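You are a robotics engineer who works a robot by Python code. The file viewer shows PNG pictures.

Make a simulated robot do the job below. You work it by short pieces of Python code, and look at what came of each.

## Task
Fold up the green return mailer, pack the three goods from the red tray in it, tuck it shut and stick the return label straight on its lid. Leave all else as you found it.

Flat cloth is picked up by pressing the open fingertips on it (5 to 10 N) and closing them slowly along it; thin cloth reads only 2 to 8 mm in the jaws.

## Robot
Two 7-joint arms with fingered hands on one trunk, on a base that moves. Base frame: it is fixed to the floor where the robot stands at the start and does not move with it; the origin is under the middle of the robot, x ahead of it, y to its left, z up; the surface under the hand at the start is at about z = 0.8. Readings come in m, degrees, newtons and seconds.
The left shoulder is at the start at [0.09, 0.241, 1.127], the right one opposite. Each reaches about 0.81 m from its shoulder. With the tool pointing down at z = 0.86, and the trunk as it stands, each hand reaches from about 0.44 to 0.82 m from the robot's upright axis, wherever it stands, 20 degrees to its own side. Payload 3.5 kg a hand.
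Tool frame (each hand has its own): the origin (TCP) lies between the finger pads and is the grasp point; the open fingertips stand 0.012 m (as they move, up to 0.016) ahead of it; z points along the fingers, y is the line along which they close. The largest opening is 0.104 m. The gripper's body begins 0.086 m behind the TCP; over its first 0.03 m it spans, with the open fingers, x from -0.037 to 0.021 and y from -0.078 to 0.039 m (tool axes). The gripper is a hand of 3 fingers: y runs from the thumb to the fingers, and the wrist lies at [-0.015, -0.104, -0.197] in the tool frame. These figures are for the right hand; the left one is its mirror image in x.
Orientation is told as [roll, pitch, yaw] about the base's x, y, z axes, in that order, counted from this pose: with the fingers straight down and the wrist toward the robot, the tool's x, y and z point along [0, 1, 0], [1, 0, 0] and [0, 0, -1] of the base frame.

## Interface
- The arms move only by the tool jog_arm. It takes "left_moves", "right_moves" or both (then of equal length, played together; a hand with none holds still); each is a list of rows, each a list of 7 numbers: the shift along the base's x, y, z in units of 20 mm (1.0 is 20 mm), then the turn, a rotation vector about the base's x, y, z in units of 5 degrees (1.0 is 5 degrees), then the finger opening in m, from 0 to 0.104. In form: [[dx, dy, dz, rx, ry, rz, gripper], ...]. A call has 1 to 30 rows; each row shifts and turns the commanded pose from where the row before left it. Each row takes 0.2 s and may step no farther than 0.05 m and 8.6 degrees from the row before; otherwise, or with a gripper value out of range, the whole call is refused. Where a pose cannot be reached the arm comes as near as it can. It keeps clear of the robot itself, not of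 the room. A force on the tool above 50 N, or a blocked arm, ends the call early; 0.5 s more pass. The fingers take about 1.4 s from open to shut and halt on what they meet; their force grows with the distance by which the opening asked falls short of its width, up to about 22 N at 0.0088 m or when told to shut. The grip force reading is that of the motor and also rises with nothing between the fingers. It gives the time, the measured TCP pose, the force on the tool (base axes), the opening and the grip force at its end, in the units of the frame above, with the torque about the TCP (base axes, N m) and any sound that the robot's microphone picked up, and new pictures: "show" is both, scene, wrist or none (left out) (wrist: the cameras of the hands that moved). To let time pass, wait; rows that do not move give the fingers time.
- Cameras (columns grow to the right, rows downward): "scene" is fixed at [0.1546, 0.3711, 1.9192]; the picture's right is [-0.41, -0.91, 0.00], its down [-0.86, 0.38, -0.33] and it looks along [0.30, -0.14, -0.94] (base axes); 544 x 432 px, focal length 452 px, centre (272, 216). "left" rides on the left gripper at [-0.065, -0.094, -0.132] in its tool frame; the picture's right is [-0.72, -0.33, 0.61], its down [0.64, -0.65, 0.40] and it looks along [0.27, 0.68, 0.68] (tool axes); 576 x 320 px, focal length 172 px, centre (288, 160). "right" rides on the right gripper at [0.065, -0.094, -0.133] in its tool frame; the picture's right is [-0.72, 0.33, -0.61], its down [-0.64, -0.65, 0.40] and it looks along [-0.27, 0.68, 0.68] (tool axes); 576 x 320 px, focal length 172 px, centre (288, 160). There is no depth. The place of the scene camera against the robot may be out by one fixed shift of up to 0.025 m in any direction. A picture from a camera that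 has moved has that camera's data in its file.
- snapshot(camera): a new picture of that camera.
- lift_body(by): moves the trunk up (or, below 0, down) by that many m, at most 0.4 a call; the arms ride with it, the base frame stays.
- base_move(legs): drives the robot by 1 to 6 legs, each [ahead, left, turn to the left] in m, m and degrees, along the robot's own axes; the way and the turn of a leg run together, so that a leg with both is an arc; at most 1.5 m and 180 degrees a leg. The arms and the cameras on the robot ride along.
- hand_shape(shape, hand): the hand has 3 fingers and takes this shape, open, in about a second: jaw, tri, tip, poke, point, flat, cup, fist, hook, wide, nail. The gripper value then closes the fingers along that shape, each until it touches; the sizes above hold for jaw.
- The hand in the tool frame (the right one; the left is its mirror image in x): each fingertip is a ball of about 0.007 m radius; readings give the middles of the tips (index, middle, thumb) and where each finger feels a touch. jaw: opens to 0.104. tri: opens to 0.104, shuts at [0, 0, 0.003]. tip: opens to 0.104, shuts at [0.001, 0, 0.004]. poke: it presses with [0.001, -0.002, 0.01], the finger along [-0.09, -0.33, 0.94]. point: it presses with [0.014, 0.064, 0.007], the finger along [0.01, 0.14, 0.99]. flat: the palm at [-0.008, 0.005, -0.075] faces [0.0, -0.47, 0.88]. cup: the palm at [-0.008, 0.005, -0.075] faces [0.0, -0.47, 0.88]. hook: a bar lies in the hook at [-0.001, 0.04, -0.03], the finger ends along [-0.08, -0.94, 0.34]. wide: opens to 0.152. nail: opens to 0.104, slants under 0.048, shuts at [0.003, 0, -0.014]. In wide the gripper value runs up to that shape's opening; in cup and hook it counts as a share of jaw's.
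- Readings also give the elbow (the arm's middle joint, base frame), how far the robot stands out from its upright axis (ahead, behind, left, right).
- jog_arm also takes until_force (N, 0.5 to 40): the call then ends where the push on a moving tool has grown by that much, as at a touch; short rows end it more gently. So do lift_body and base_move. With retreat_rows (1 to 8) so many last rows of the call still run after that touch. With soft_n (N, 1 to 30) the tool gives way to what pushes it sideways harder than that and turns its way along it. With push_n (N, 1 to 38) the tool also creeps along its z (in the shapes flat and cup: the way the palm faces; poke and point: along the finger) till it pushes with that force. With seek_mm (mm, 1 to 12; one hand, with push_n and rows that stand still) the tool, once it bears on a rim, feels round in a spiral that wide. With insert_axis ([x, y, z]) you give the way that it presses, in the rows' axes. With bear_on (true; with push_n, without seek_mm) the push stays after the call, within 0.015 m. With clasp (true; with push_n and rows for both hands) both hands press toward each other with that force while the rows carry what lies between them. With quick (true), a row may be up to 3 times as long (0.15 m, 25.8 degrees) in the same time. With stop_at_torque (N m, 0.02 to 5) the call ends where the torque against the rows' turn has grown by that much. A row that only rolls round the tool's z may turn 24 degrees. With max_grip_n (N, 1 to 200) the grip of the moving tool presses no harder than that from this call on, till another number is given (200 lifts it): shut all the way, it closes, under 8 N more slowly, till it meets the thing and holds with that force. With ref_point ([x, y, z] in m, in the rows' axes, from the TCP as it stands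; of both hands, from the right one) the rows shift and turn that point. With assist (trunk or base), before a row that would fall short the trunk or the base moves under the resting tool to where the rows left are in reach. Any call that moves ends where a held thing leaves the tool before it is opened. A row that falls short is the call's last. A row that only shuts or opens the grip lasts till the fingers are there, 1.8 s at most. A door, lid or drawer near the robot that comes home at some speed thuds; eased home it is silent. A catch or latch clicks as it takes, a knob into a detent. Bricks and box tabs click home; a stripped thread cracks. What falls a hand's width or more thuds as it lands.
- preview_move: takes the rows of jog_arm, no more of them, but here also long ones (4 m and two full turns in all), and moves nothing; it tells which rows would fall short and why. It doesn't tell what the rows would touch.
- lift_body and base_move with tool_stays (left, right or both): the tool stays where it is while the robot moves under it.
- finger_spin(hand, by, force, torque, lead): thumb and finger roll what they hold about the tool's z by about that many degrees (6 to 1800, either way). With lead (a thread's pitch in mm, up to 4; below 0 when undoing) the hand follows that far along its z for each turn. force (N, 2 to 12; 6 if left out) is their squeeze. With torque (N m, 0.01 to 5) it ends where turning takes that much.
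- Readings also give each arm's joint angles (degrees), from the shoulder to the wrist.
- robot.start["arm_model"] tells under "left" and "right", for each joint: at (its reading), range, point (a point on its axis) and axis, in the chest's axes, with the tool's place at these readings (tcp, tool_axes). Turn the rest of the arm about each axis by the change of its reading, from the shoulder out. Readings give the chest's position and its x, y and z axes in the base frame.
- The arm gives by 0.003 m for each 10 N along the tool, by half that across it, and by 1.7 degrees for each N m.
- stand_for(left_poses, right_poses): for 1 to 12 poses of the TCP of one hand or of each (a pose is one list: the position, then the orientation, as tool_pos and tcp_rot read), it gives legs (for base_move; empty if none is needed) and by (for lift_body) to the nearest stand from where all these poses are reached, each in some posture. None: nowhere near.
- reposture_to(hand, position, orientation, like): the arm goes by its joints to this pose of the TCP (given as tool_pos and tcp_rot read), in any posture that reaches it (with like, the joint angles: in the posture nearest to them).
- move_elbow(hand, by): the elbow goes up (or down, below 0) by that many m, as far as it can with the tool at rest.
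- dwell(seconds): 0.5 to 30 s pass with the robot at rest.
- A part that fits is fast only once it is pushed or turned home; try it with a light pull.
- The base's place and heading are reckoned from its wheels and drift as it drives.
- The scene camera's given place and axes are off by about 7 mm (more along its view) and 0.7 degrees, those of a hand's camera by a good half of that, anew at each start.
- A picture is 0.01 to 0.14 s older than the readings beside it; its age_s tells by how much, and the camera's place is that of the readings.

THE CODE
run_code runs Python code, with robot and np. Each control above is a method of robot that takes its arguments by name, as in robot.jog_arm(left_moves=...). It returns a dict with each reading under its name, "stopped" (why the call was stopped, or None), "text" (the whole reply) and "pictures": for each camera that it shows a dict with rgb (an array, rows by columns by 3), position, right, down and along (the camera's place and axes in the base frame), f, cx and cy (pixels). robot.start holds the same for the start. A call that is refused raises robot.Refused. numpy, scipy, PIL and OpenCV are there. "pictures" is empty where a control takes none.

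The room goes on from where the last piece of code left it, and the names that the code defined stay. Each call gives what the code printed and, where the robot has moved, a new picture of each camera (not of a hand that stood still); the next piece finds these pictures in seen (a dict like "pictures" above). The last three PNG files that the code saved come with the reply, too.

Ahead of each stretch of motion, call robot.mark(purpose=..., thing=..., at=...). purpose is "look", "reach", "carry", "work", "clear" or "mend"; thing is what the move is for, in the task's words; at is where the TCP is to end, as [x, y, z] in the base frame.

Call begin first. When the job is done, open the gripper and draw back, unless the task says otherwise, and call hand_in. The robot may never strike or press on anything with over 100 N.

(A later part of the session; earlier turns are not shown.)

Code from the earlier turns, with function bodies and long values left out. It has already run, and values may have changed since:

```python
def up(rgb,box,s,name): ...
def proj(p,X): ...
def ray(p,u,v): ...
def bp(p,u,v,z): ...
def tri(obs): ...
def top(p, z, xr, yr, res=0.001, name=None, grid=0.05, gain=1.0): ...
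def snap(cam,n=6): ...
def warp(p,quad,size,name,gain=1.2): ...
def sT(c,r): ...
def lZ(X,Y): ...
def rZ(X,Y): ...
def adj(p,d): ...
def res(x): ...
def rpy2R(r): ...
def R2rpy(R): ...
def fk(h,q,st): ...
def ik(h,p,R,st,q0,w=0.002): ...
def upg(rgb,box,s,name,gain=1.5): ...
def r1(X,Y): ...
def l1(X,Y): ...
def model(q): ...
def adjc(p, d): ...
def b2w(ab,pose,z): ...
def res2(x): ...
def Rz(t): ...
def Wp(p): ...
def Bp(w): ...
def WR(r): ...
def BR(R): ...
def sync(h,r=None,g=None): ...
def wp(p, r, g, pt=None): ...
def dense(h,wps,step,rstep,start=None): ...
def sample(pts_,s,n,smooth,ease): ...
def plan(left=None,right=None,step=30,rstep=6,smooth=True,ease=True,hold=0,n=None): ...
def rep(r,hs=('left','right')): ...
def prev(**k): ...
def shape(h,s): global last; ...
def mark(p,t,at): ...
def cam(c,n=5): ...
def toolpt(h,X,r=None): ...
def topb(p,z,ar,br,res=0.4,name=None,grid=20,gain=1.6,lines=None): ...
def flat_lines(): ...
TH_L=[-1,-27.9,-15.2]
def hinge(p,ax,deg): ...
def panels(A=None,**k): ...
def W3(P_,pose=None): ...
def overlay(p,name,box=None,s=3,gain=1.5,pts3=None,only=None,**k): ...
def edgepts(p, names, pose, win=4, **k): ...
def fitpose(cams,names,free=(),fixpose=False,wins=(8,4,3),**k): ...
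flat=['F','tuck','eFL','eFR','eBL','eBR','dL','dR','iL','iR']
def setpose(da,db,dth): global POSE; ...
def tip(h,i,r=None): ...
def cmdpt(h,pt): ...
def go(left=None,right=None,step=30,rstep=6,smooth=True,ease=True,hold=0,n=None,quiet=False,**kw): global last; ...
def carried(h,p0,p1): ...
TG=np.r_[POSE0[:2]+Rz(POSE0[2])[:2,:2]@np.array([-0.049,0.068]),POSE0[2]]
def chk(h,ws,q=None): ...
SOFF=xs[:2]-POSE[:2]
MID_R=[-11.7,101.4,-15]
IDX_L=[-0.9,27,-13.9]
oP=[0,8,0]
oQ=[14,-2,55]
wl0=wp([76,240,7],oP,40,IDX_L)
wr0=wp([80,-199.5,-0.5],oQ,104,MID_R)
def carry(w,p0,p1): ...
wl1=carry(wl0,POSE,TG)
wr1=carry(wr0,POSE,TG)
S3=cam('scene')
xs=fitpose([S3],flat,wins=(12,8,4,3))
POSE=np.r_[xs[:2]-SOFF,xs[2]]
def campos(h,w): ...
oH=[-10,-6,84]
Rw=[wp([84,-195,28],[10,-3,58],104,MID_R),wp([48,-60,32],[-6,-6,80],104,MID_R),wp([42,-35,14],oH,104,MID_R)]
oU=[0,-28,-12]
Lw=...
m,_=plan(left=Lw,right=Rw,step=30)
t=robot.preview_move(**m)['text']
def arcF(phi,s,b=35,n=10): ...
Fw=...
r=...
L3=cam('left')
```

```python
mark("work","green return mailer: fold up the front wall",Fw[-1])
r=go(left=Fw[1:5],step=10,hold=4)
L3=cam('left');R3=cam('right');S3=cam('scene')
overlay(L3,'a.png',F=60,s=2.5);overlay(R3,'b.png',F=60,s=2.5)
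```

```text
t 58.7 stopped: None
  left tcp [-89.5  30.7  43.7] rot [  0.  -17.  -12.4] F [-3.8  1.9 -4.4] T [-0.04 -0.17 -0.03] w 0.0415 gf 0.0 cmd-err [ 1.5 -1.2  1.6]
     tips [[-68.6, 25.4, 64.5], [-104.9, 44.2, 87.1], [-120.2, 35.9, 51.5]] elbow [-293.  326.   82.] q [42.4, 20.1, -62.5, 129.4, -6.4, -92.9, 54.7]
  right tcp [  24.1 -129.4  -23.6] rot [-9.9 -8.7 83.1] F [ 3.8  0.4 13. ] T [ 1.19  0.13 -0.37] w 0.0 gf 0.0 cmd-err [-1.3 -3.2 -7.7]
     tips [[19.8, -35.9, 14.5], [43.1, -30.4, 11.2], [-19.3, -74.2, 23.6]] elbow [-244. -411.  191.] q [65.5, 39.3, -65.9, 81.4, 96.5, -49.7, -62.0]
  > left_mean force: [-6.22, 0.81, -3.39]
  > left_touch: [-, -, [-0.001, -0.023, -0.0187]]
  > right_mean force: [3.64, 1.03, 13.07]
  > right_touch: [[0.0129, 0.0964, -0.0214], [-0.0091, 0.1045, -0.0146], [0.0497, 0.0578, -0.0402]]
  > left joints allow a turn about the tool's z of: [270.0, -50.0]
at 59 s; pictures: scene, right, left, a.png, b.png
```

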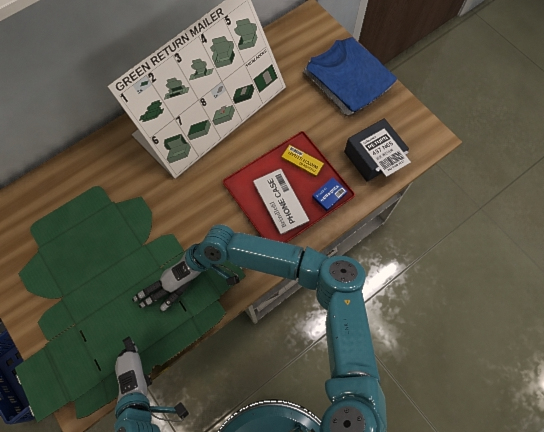

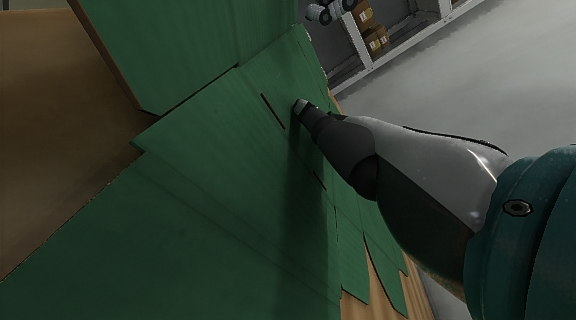

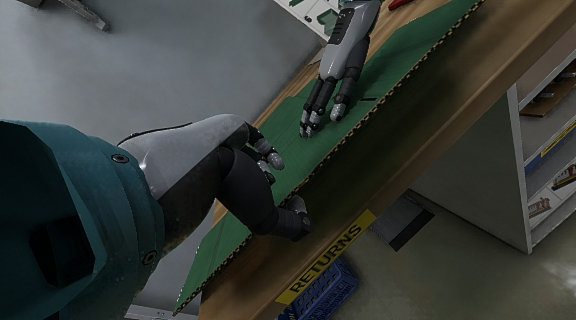

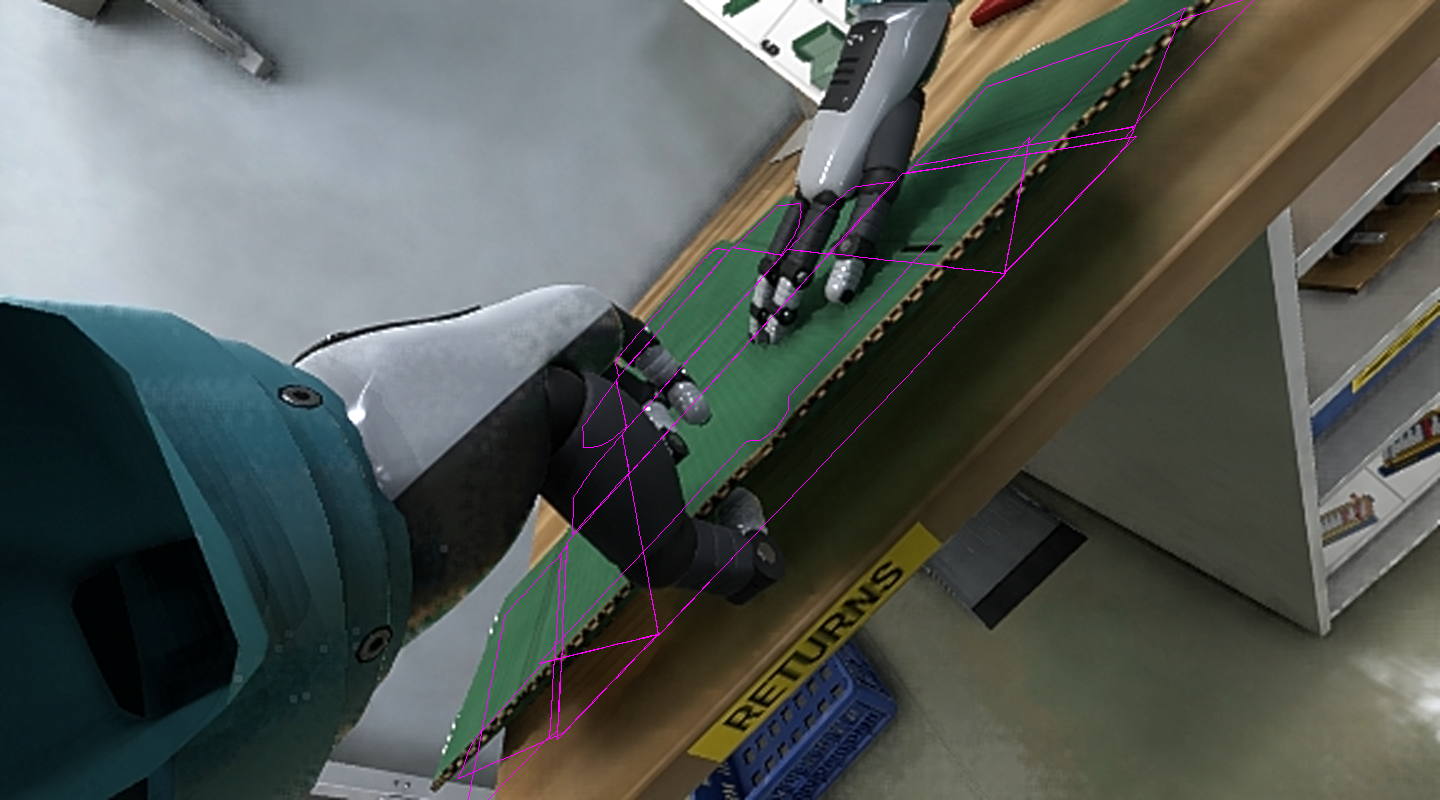

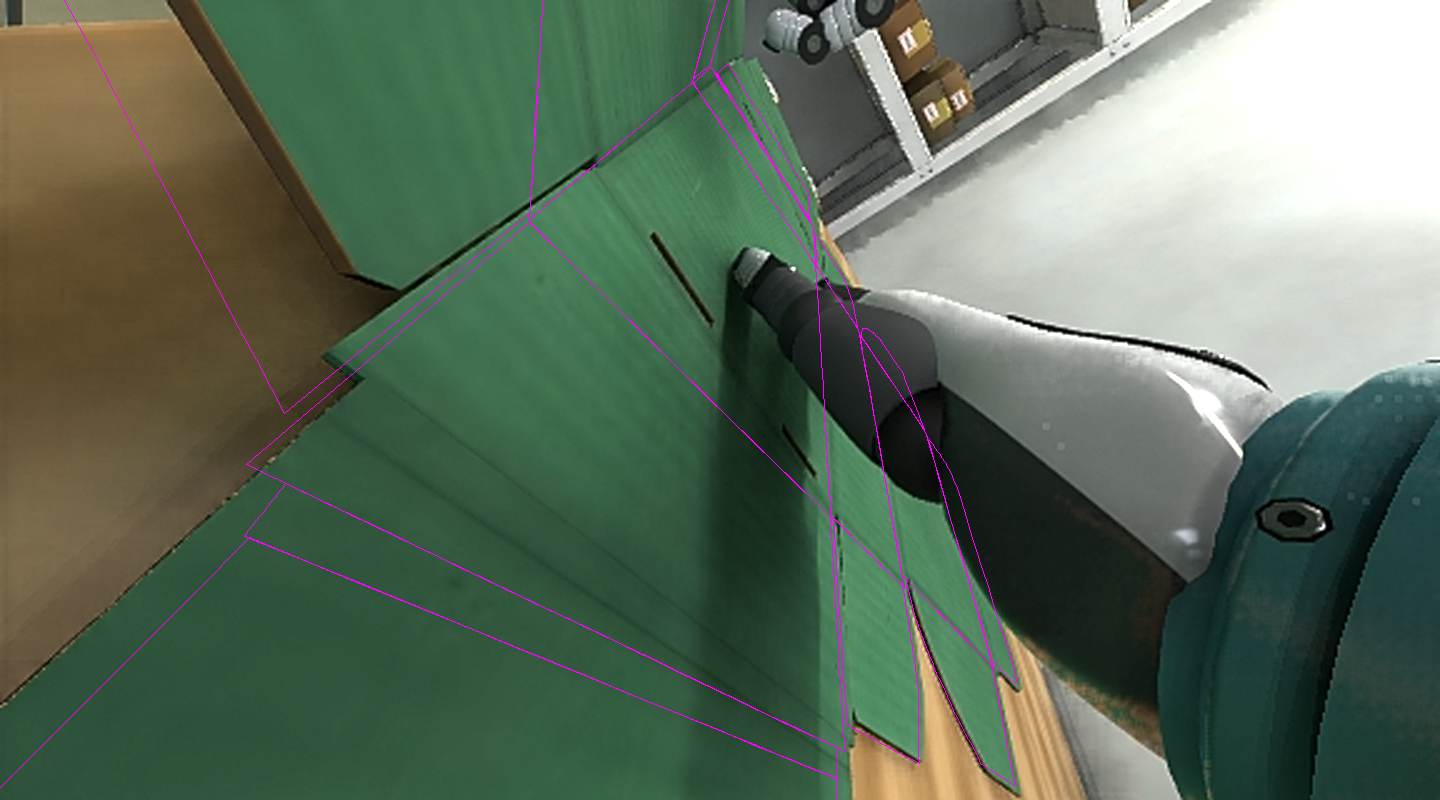

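```python
r=go(right=[wp([40,-35,-13],[-13,-6,84],104,MID_R)],step=4,hold=4)
L3=cam('left');R3=cam('right');S3=cam('scene')
xs=fitpose([S3],['tuck','dL','dR','eBL','eBR'],wins=(8,4,3))
overlay(L3,'a.png',F=60,s=2.5);overlay(R3,'b.png',F=60,s=2.5);topb(S3,2,(-200,400),(-330,330),0.55,'c.png',grid=50,lines=flat_lines())
```

```text
t 60.6 stopped: None
  left tcp [-88.   29.5  43.9] rot [  0.2 -17.1 -12.2] F [-2.3  0.9 -5.2] T [-0.   -0.13 -0.01] w 0.0412 gf 0.0 cmd-err [-0.  -0.   1.4]
     tips [[-67.1, 24.3, 64.7], [-103.5, 42.8, 87.3], [-119.3, 31.3, 50.1]] elbow [-293.  326.   82.] q [42.4, 20.1, -62.5, 129.2, -6.6, -92.6, 54.8]
  right tcp [  23.8 -129.7  -29.6] rot [-12.8  -9.8  83.2] F [ 2.9 -1.  17.6] T [ 1.68  0.21 -0.29] w 0.0961 gf 0.0 cmd-err [ -2.2  -3.  -11.2]
     tips [[18.2, -36.6, 9.5], [42.6, -30.2, 10.3], [-20.2, -75.2, 15.7]] elbow [-252. -410.  185.] q [63.4, 40.3, -65.5, 83.3, 95.2, -46.1, -63.1]
  > left_mean force: [-2.54, 0.35, -5.53]
  > left_touch: [-, -, [-0.0044, -0.0233, -0.0182]]
  > right_mean force: [3.43, -1.1, 17.5]
  > right_touch: [[0.0123, 0.0957, -0.0222], [-0.009, 0.1046, -0.0139], [0.0483, 0.0572, -0.0391]]
  > right joints allow a turn about the tool's z of: [220.0, -140.0]
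n [80] rms 0.23 shift [4.9 1. ] turn -1.63 {}
at 61 s; pictures: scene, right, a.png, b.png, c.png
```

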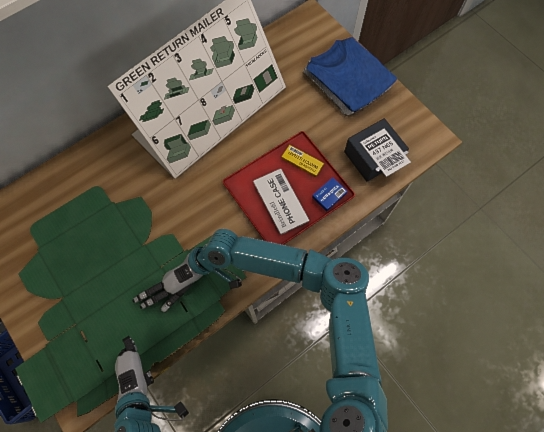

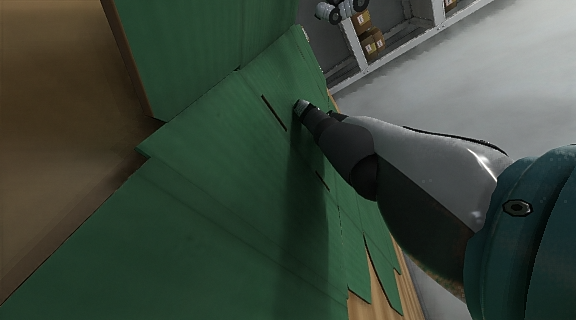

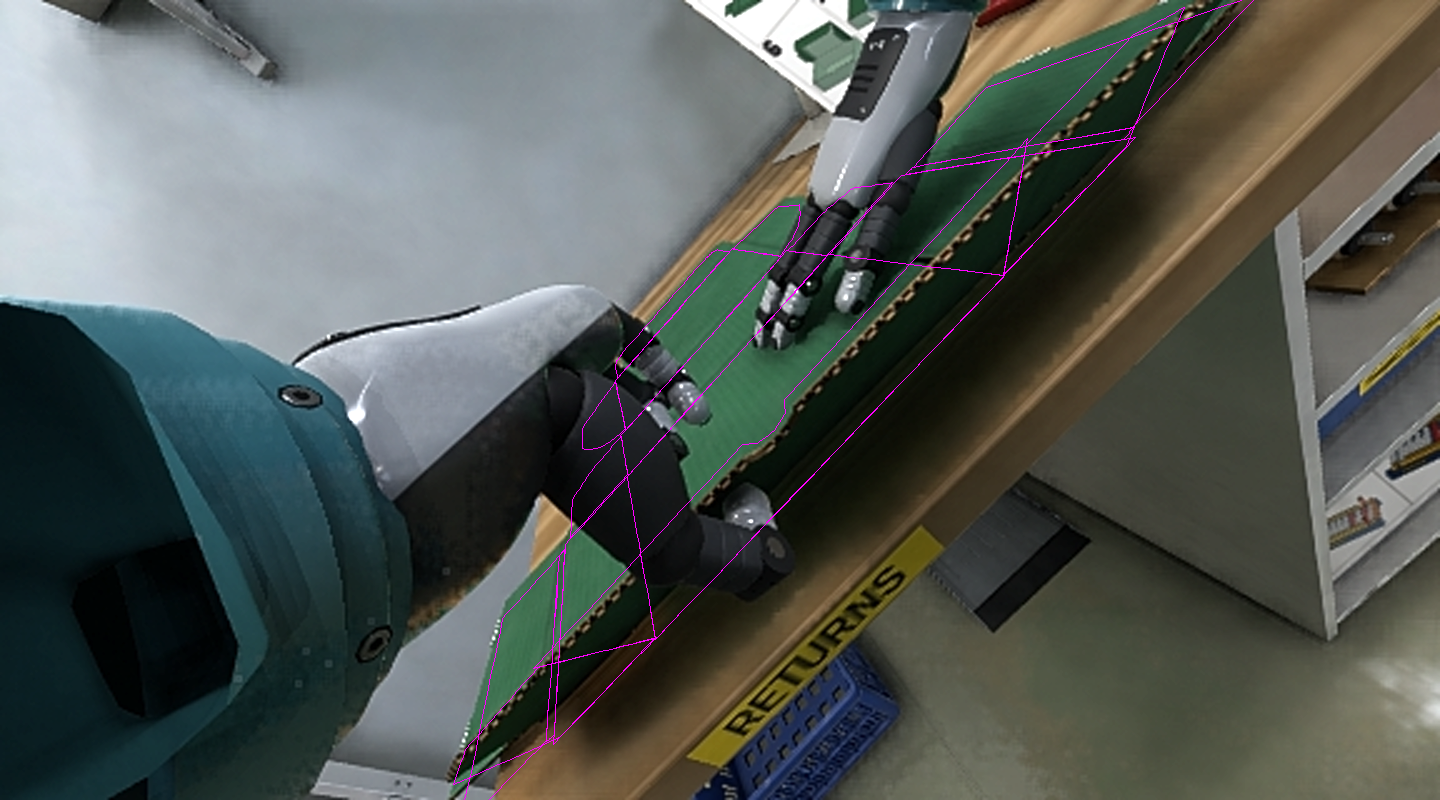

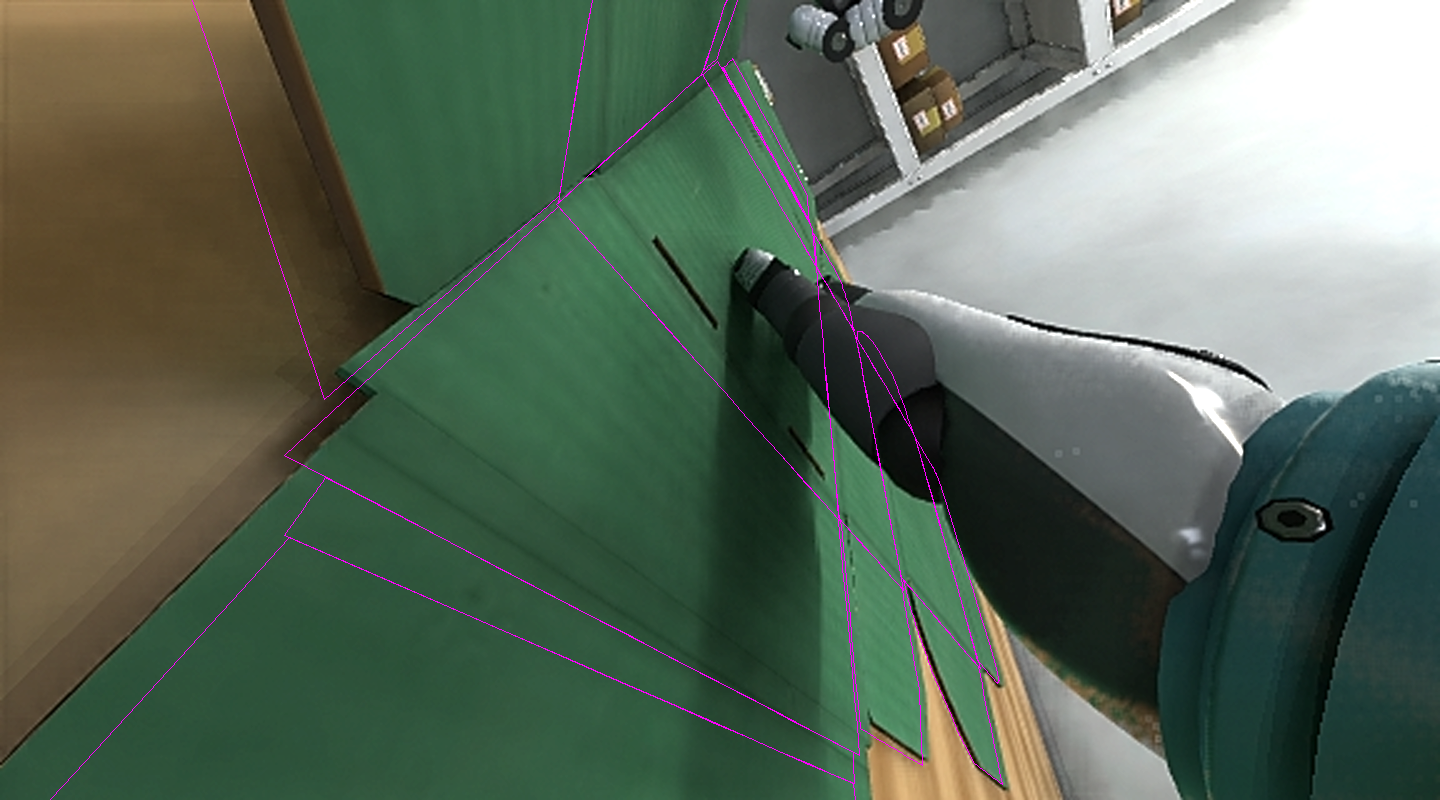

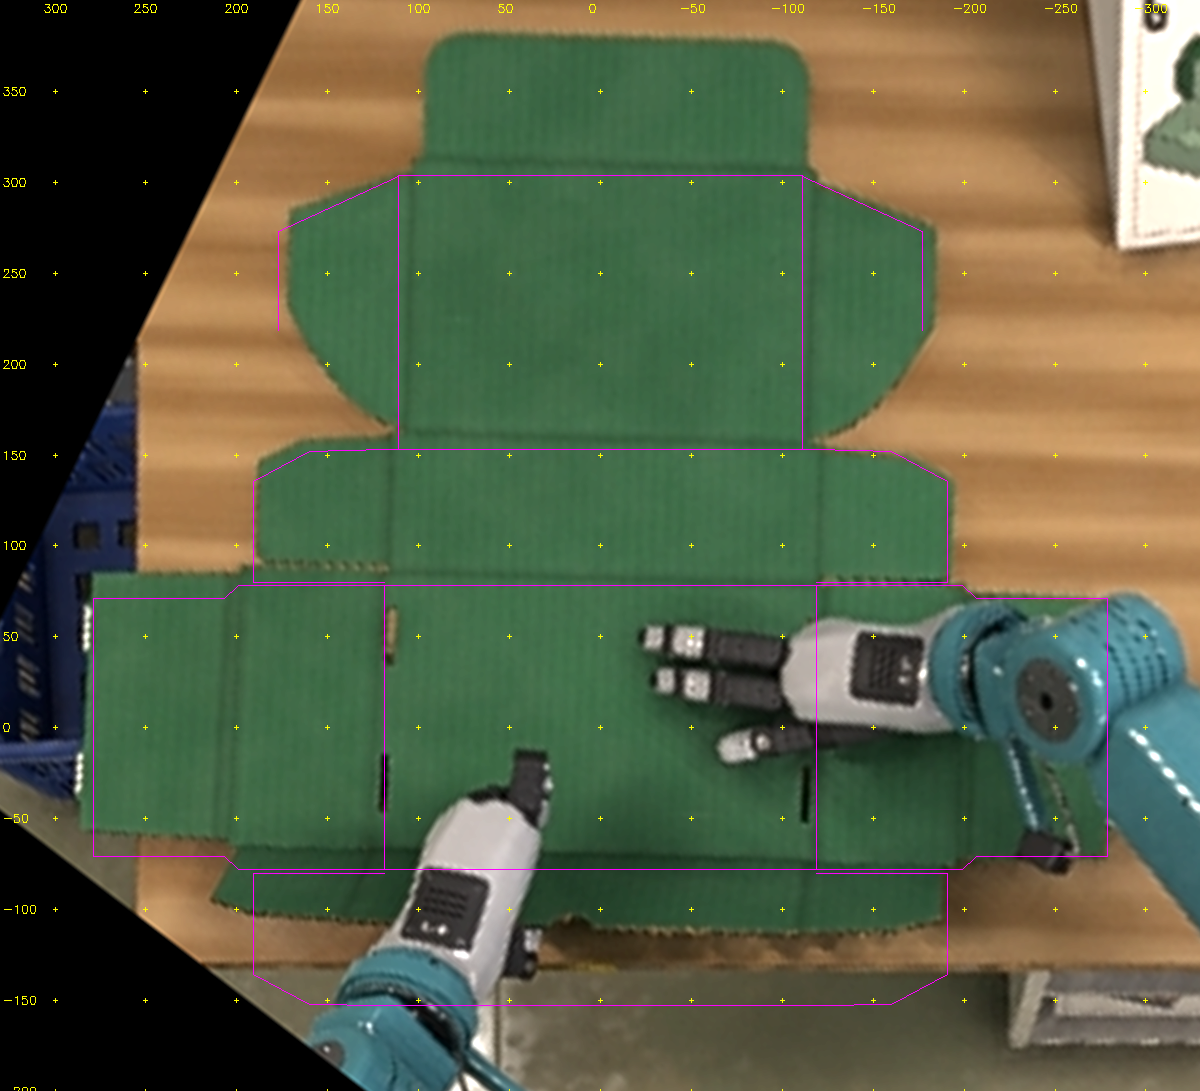

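```python
POSE=np.r_[xs[:2]-SOFF,xs[2]]
print(cmdpt('left',TH_L))
Fw=[wp(arcF(p,s,b),[0,pt,-10],40,TH_L) for p,s,b,pt in((75,63,28,-14),(90,62,25,-11),(105,62,23,-8),(118,62,22,-5))]
r=go(left=Fw,step=9,hold=4)
L3=cam('left');R3=cam('right');S3=cam('scene')
xs=fitpose([S3],['tuck','dL','dR','eBL','eBR','iL'],wins=(8,4,3))
overlay(L3,'a.png',F=118,s=2.5);overlay(R3,'b.png',F=118,s=2.5)
```

```text
[-125.2134469    29.35105873   51.72562584]
t 63.1 stopped: None
  left tcp [-30.   18.2  48.4] rot [-0.1 -5.  -9.9] F [-4.2  0.5  1.3] T [ 0.03 -0.03  0.01] w 0.0413 gf 0.1 cmd-err [ 1.2 -0.3 -0.4]
     tips [[-5.1, 13.1, 64.3], [-36.6, 29.5, 94.5], [-59.5, 18.0, 61.5]] elbow [-259.  281.  113.] q [52.6, 12.5, -53.6, 110.4, 11.9, -93.7, 47.5]
  right tcp [  21.8 -130.6  -29.9] rot [-13.   -9.4  84.7] F [ 4.3  0.1 16.4] T [ 1.54  0.21 -0.42] w 0.0961 gf 0.1 cmd-err [ -1.9  -3.7 -10.9]
     tips [[12.9, -38.7, 7.6], [38.0, -30.4, 9.3], [-24.2, -76.0, 14.9]] elbow [-246. -419.  185.] q [63.4, 40.3, -65.9, 83.6, 94.3, -45.6, -62.4]
  > left_mean force: [-3.76, -0.21, 0.56]
  > left_touch: [-, -, [-0.002, -0.0217, -0.0079]]
  > right_mean force: [4.29, 0.44, 16.56]
  > right_touch: [[0.0122, 0.0957, -0.0213], [-0.0091, 0.1049, -0.0135], -]
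  > left joints allow a turn about the tool's z of: [210.0, -40.0]
n [93] rms 0.36 shift [-0.7 -1.1] turn -0.02 {}
at 63 s; pictures: scene, left, a.png, b.png
```

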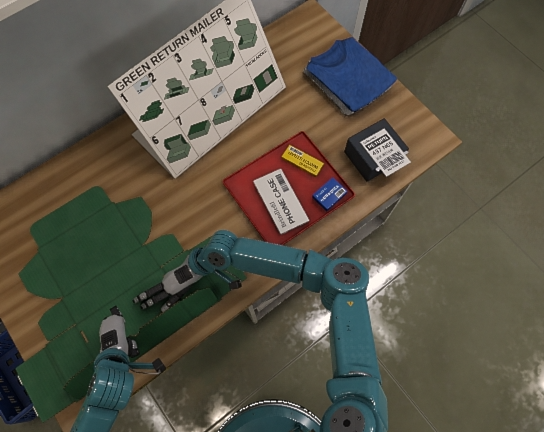

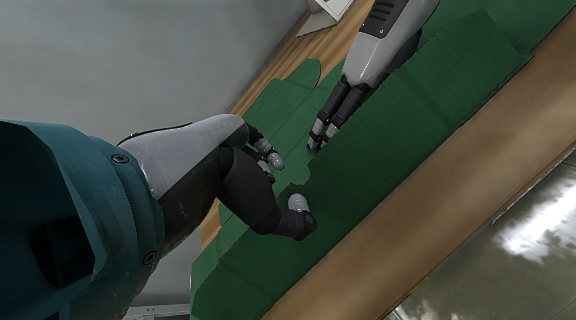

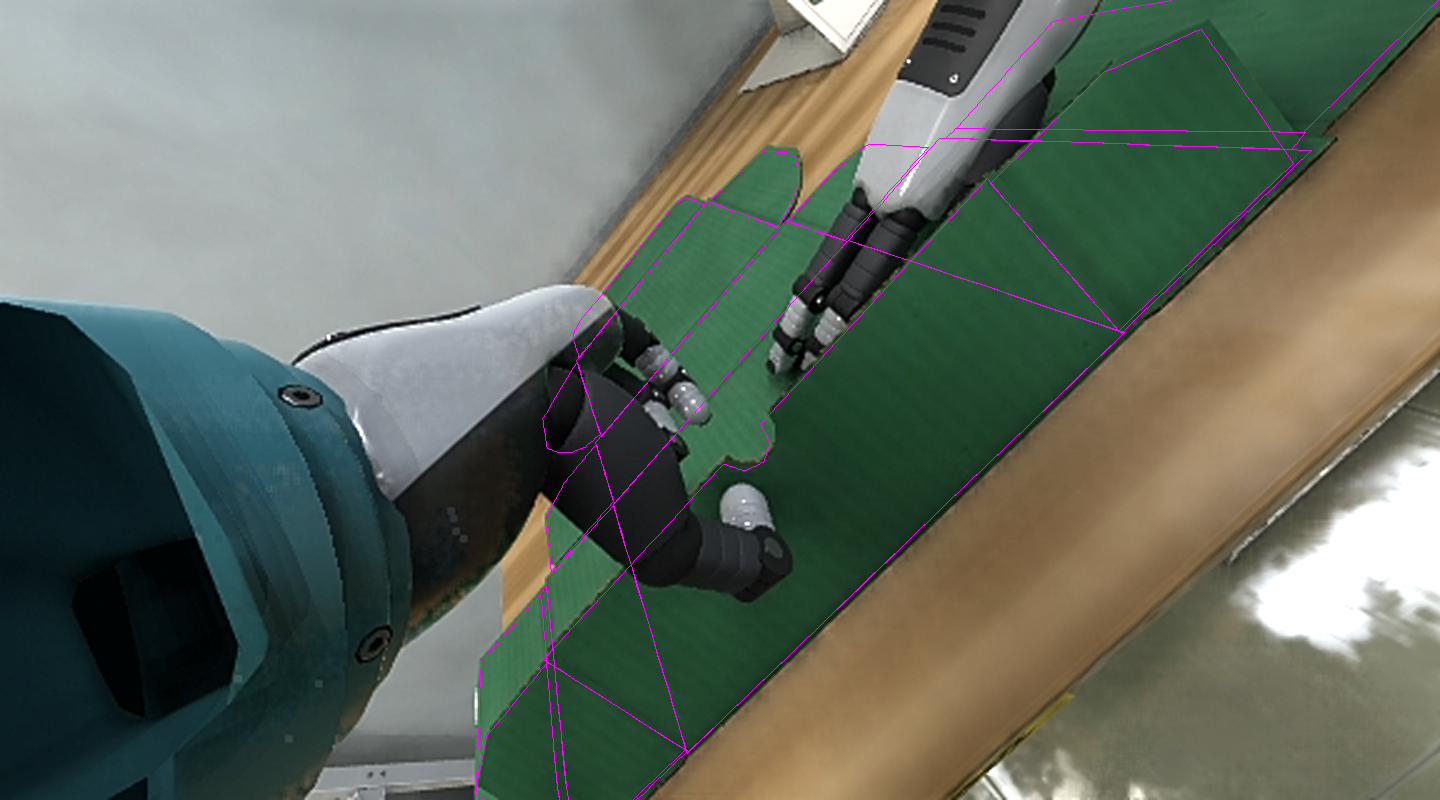

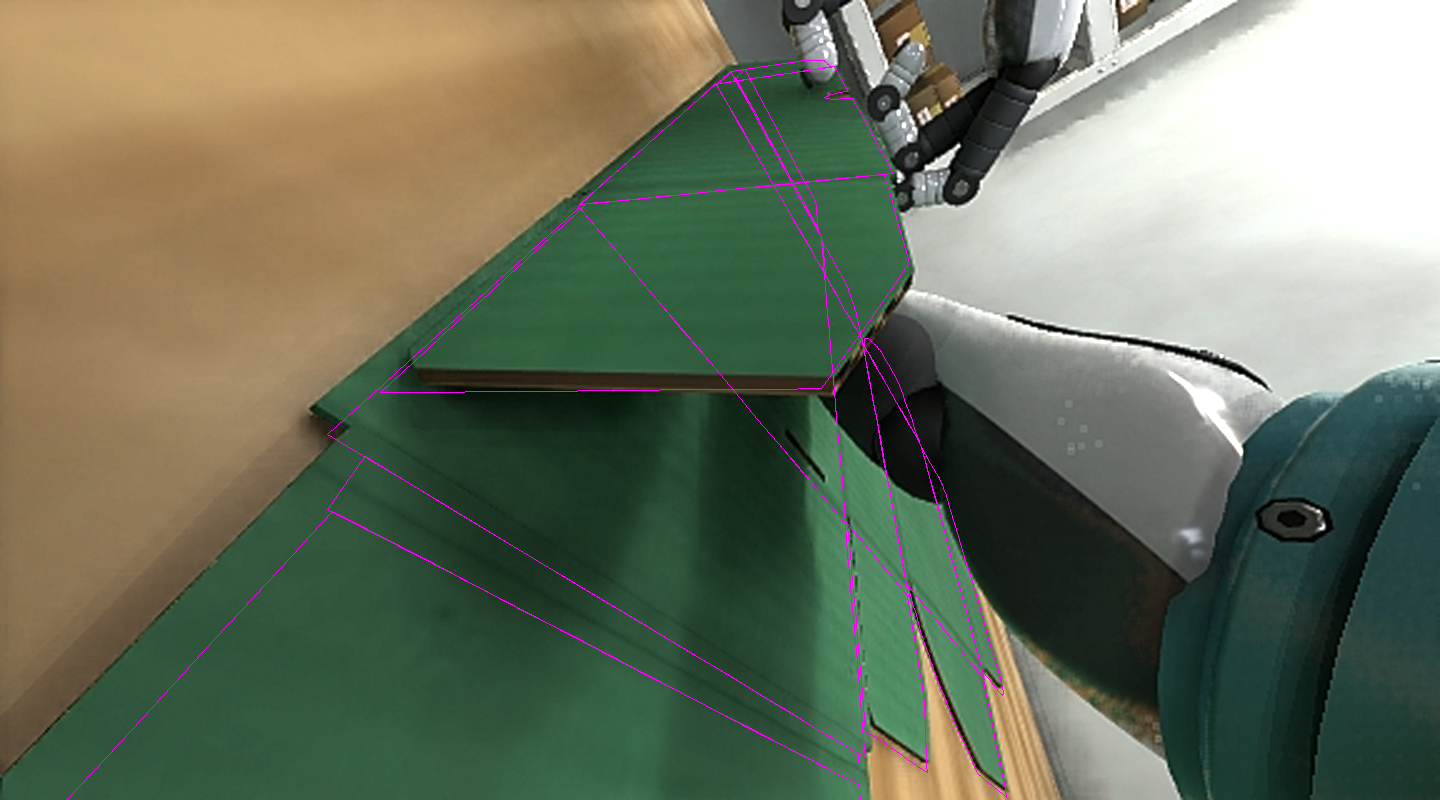

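```python
Fw=[wp(arcF(p,s,b),[0,pt,-8],40,TH_L) for p,s,b,pt in((105,60,23,-5),(90,58,25,-5),(76,57,26,-5))]
r=go(left=Fw,step=10,hold=4)
L3=cam('left');R3=cam('right');S3=cam('scene')
overlay(L3,'a.png',F=90,s=2.5);overlay(R3,'b.png',F=90,s=2.5)
```

```text
t 65.2 stopped: None
  left tcp [-74.2  22.9  41.8] rot [ 0.2 -5.  -8.1] F [-1.7 -0.6  0.6] T [-0.03 -0.    0.02] w 0.0413 gf 0.1 cmd-err [ 1.7 -0.  -0.3]
     tips [[-49.2, 18.6, 57.7], [-81.2, 33.8, 88.0], [-103.6, 21.7, 54.9]] elbow [-278.  288.   97.] q [48.0, 14.1, -55.9, 119.5, 7.4, -99.5, 51.3]
  right tcp [  22.  -130.4  -29.7] rot [-12.9  -9.4  84.7] F [ 3.7  0.7 16.8] T [ 1.54  0.24 -0.38] w 0.0961 gf 0.1 cmd-err [ -2.2  -3.8 -11.1]
     tips [[13.6, -37.7, 8.0], [38.3, -30.2, 9.5], [-23.9, -75.9, 15.2]] elbow [-246. -419.  185.] q [63.4, 40.3, -65.8, 83.5, 94.4, -45.7, -62.5]
  > left_mean force: [-0.91, -0.35, -0.05]
  > left_touch: [-, -, [-0.0043, -0.0216, -0.016]]
  > right_mean force: [4.22, 1.24, 16.44]
  > right_touch: [[0.0127, 0.0946, -0.0211], [-0.0087, 0.1053, -0.0137], -]
  > left joints allow a turn about the tool's z of: [230.0, -40.0]
at 65 s; pictures: scene, left, a.png, b.png
```

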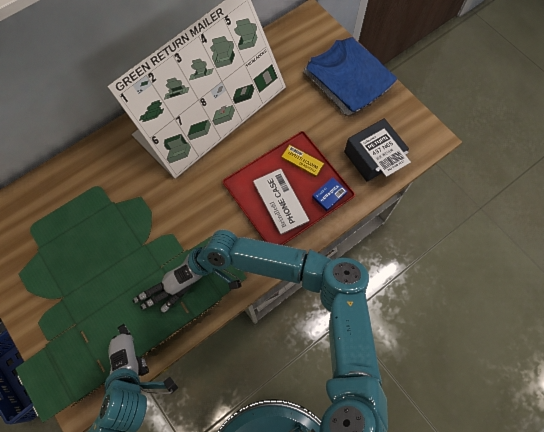

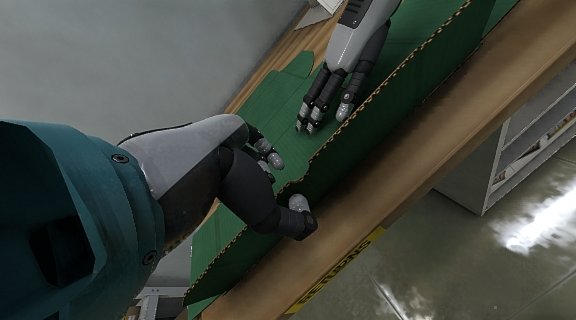

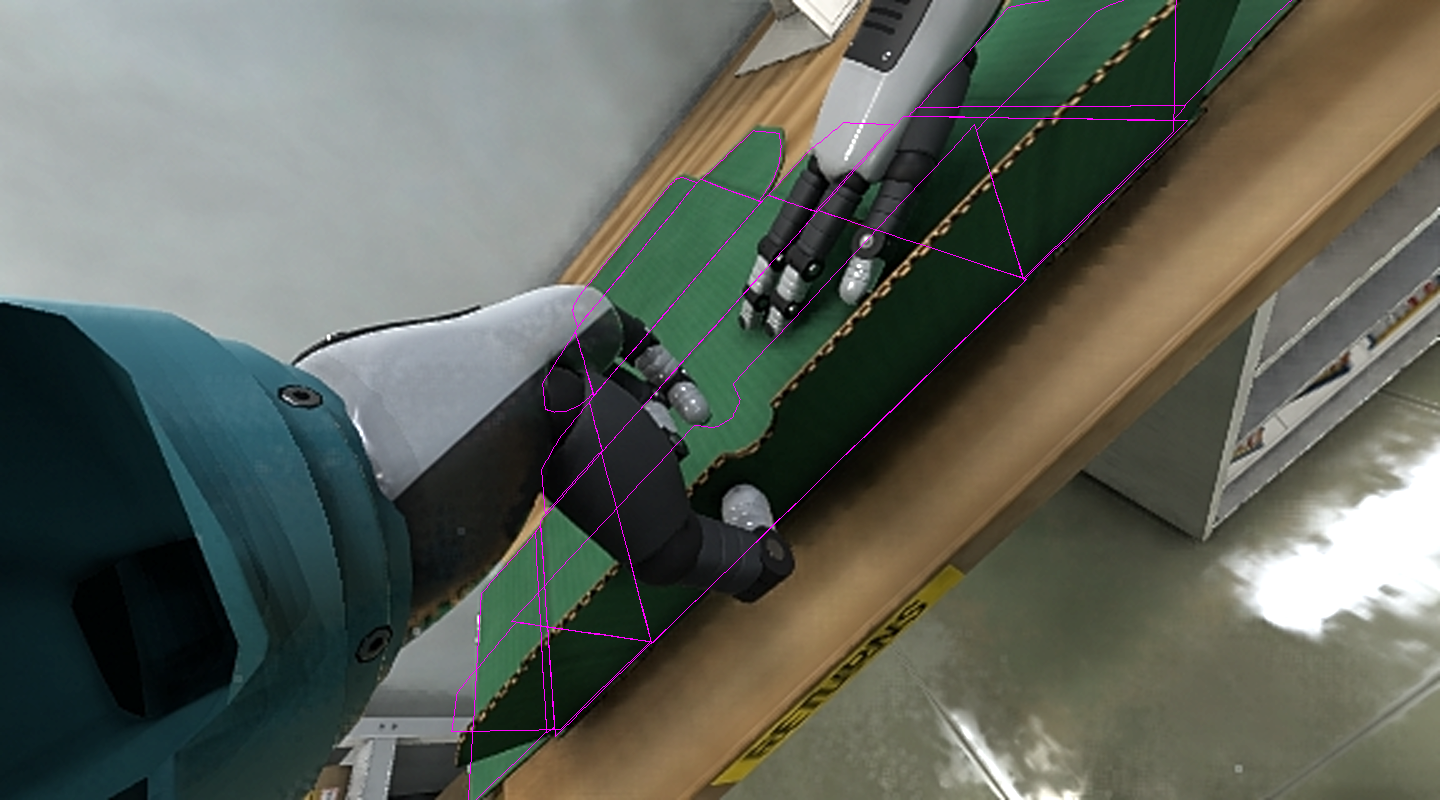

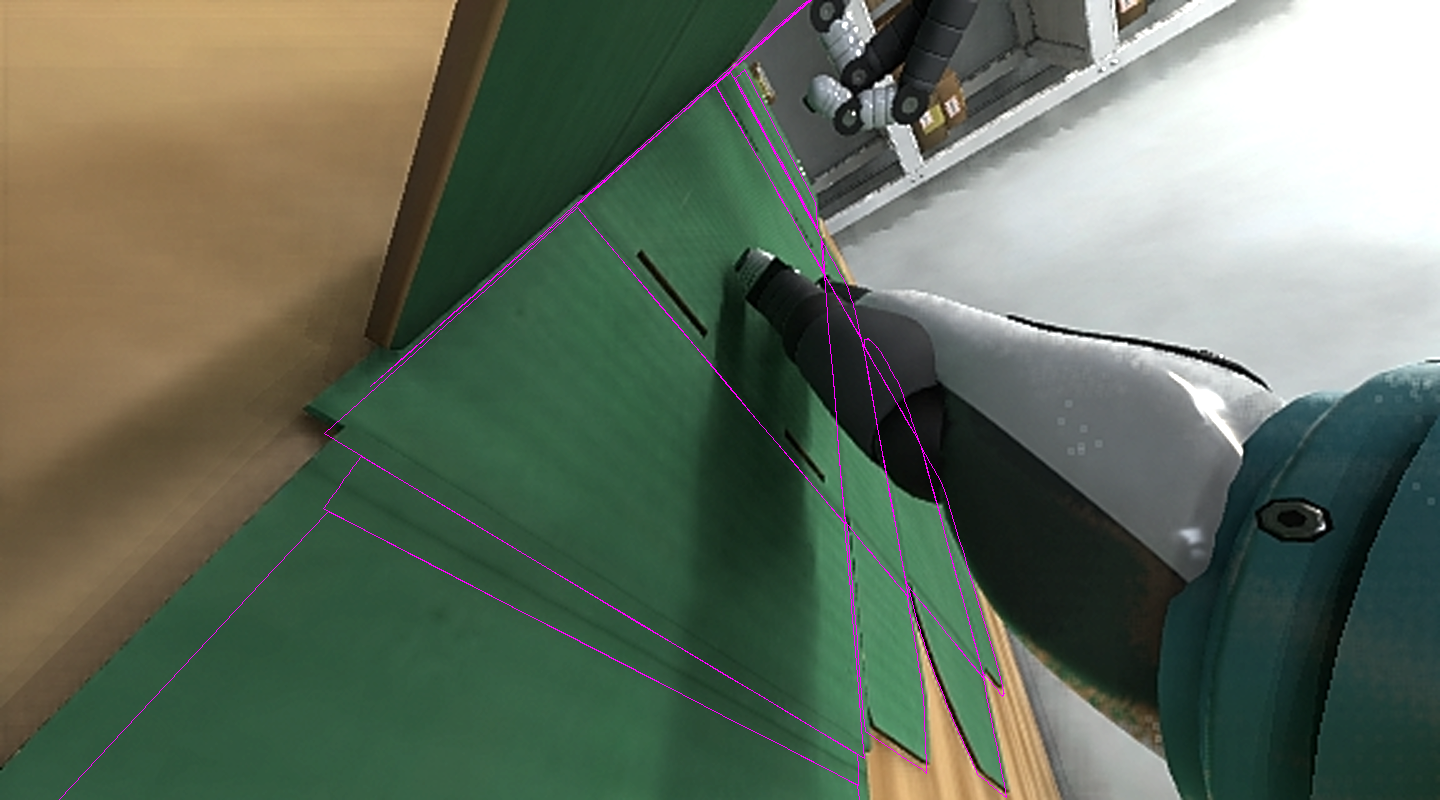

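```python
r=go(right=[wp([66,-38,-9],[-9,-6,84],104,MID_R)],step=8,quiet=True)
Fw=[wp(arcF(p,s,b),[0,pt,-8],40,TH_L) for p,s,b,pt in((90,60,24,-5),(105,62,22,-4),(118,62,22,-2),(132,62,22,2),(145,62,22,6))]
r=go(left=Fw,step=12,hold=6)
L3=cam('left');R3=cam('right')
overlay(L3,'a.png',F=145,s=2.5)
Fw=[wp(arcF(p,s,b),[0,pt,-6],40,TH_L) for p,s,b,pt in((130,61,22,2),(110,59,23,-3),(92,57,25,-5),(80,56,26,-5))]
r=go(left=Fw,step=14,hold=4)
L3=cam('left');R3=cam('right');S3=cam('scene')
xs=fitpose([S3],['tuck','dL','dR','eBL','eBR','iL'],wins=(8,4,3))
overlay(L3,'b.png',F=90,s=2.5);overlay(R3,'c.png',F=90,s=2.5)
```

```text
t 69.6 stopped: None
  left tcp [-9.5 19.6 28.6] rot [-0.2  6.  -8.1] F [-8.3  3.7  5.6] T [ 0.02  0.09 -0.06] w 0.0407 gf 0.0 cmd-err [ 2.6 -0.2 -1.6]
     tips [[18.1, 15.0, 39.3], [-7.6, 29.4, 75.5], [-37.0, 20.9, 46.1]] elbow [-242.  256.  129.] q [56.7, 8.0, -50.3, 95.8, 20.0, -95.0, 43.5]
  right tcp [  46.8 -132.8  -29. ] rot [-9.1 -8.5 83.4] F [ 2.6 -0.7 11.7] T [ 1.14  0.07 -0.26] w 0.096 gf 0.1 cmd-err [-0.4 -2.8 -7.2]
     tips [[42.9, -41.1, 6.3], [65.2, -33.0, 7.7], [4.7, -77.3, 18.3]] elbow [-225. -399.  191.] q [67.5, 35.2, -66.4, 72.3, 99.3, -51.0, -66.0]
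  > left_mean force: [-7.78, 0.85, 6.06]
  > left_touch: [-, -, [0.0009, -0.0232, -0.0067]]
  > right_mean force: [2.29, -0.42, 11.87]
  > right_touch: [[0.0115, 0.0955, -0.0192], [-0.0091, 0.1063, -0.0138], -]
  > left joints allow a turn about the tool's z of: [110.0, -40.0]
t 71.9 stopped: None
  left tcp [-69.8  25.   42. ] rot [ 0.1 -4.8 -6.2] F [-0.1  0.   0. ] T [-0.03  0.01  0.01] w 0.0401 gf 0.1 cmd-err [ 1.3 -1.   0. ]
     tips [[-44.6, 21.5, 57.8], [-77.0, 35.6, 88.2], [-99.8, 25.8, 54.9]] elbow [-267.  293.  111.] q [51.8, 15.7, -59.2, 118.5, 9.7, -99.6, 56.6]
  right tcp [  47.2 -133.8  -28.3] rot [-9.1 -8.6 83.5] F [ 1.5 -1.1 12.9] T [ 1.16  0.05 -0.13] w 0.0001 gf 0.1 cmd-err [-0.8 -1.8 -7.9]
     tips [[42.5, -40.9, 7.5], [66.4, -33.8, 9.3], [5.0, -78.5, 19.1]] elbow [-228. -399.  193.] q [67.5, 35.2, -66.4, 72.3, 99.4, -51.1, -66.2]
  > left_mean force: [-0.07, 0.04, -0.01]
  > right_mean force: [2.32, -0.53, 11.81]
  > right_touch: [[0.0127, 0.0965, -0.0199], [-0.0106, 0.1057, -0.0152], -]
  > left joints allow a turn about the tool's z of: [230.0, -30.0]
n [93] rms 0.33 shift [12.5 -3.3] turn -0.24 {}
at 72 s; pictures: scene, right, left, a.png, b.png, c.png
```

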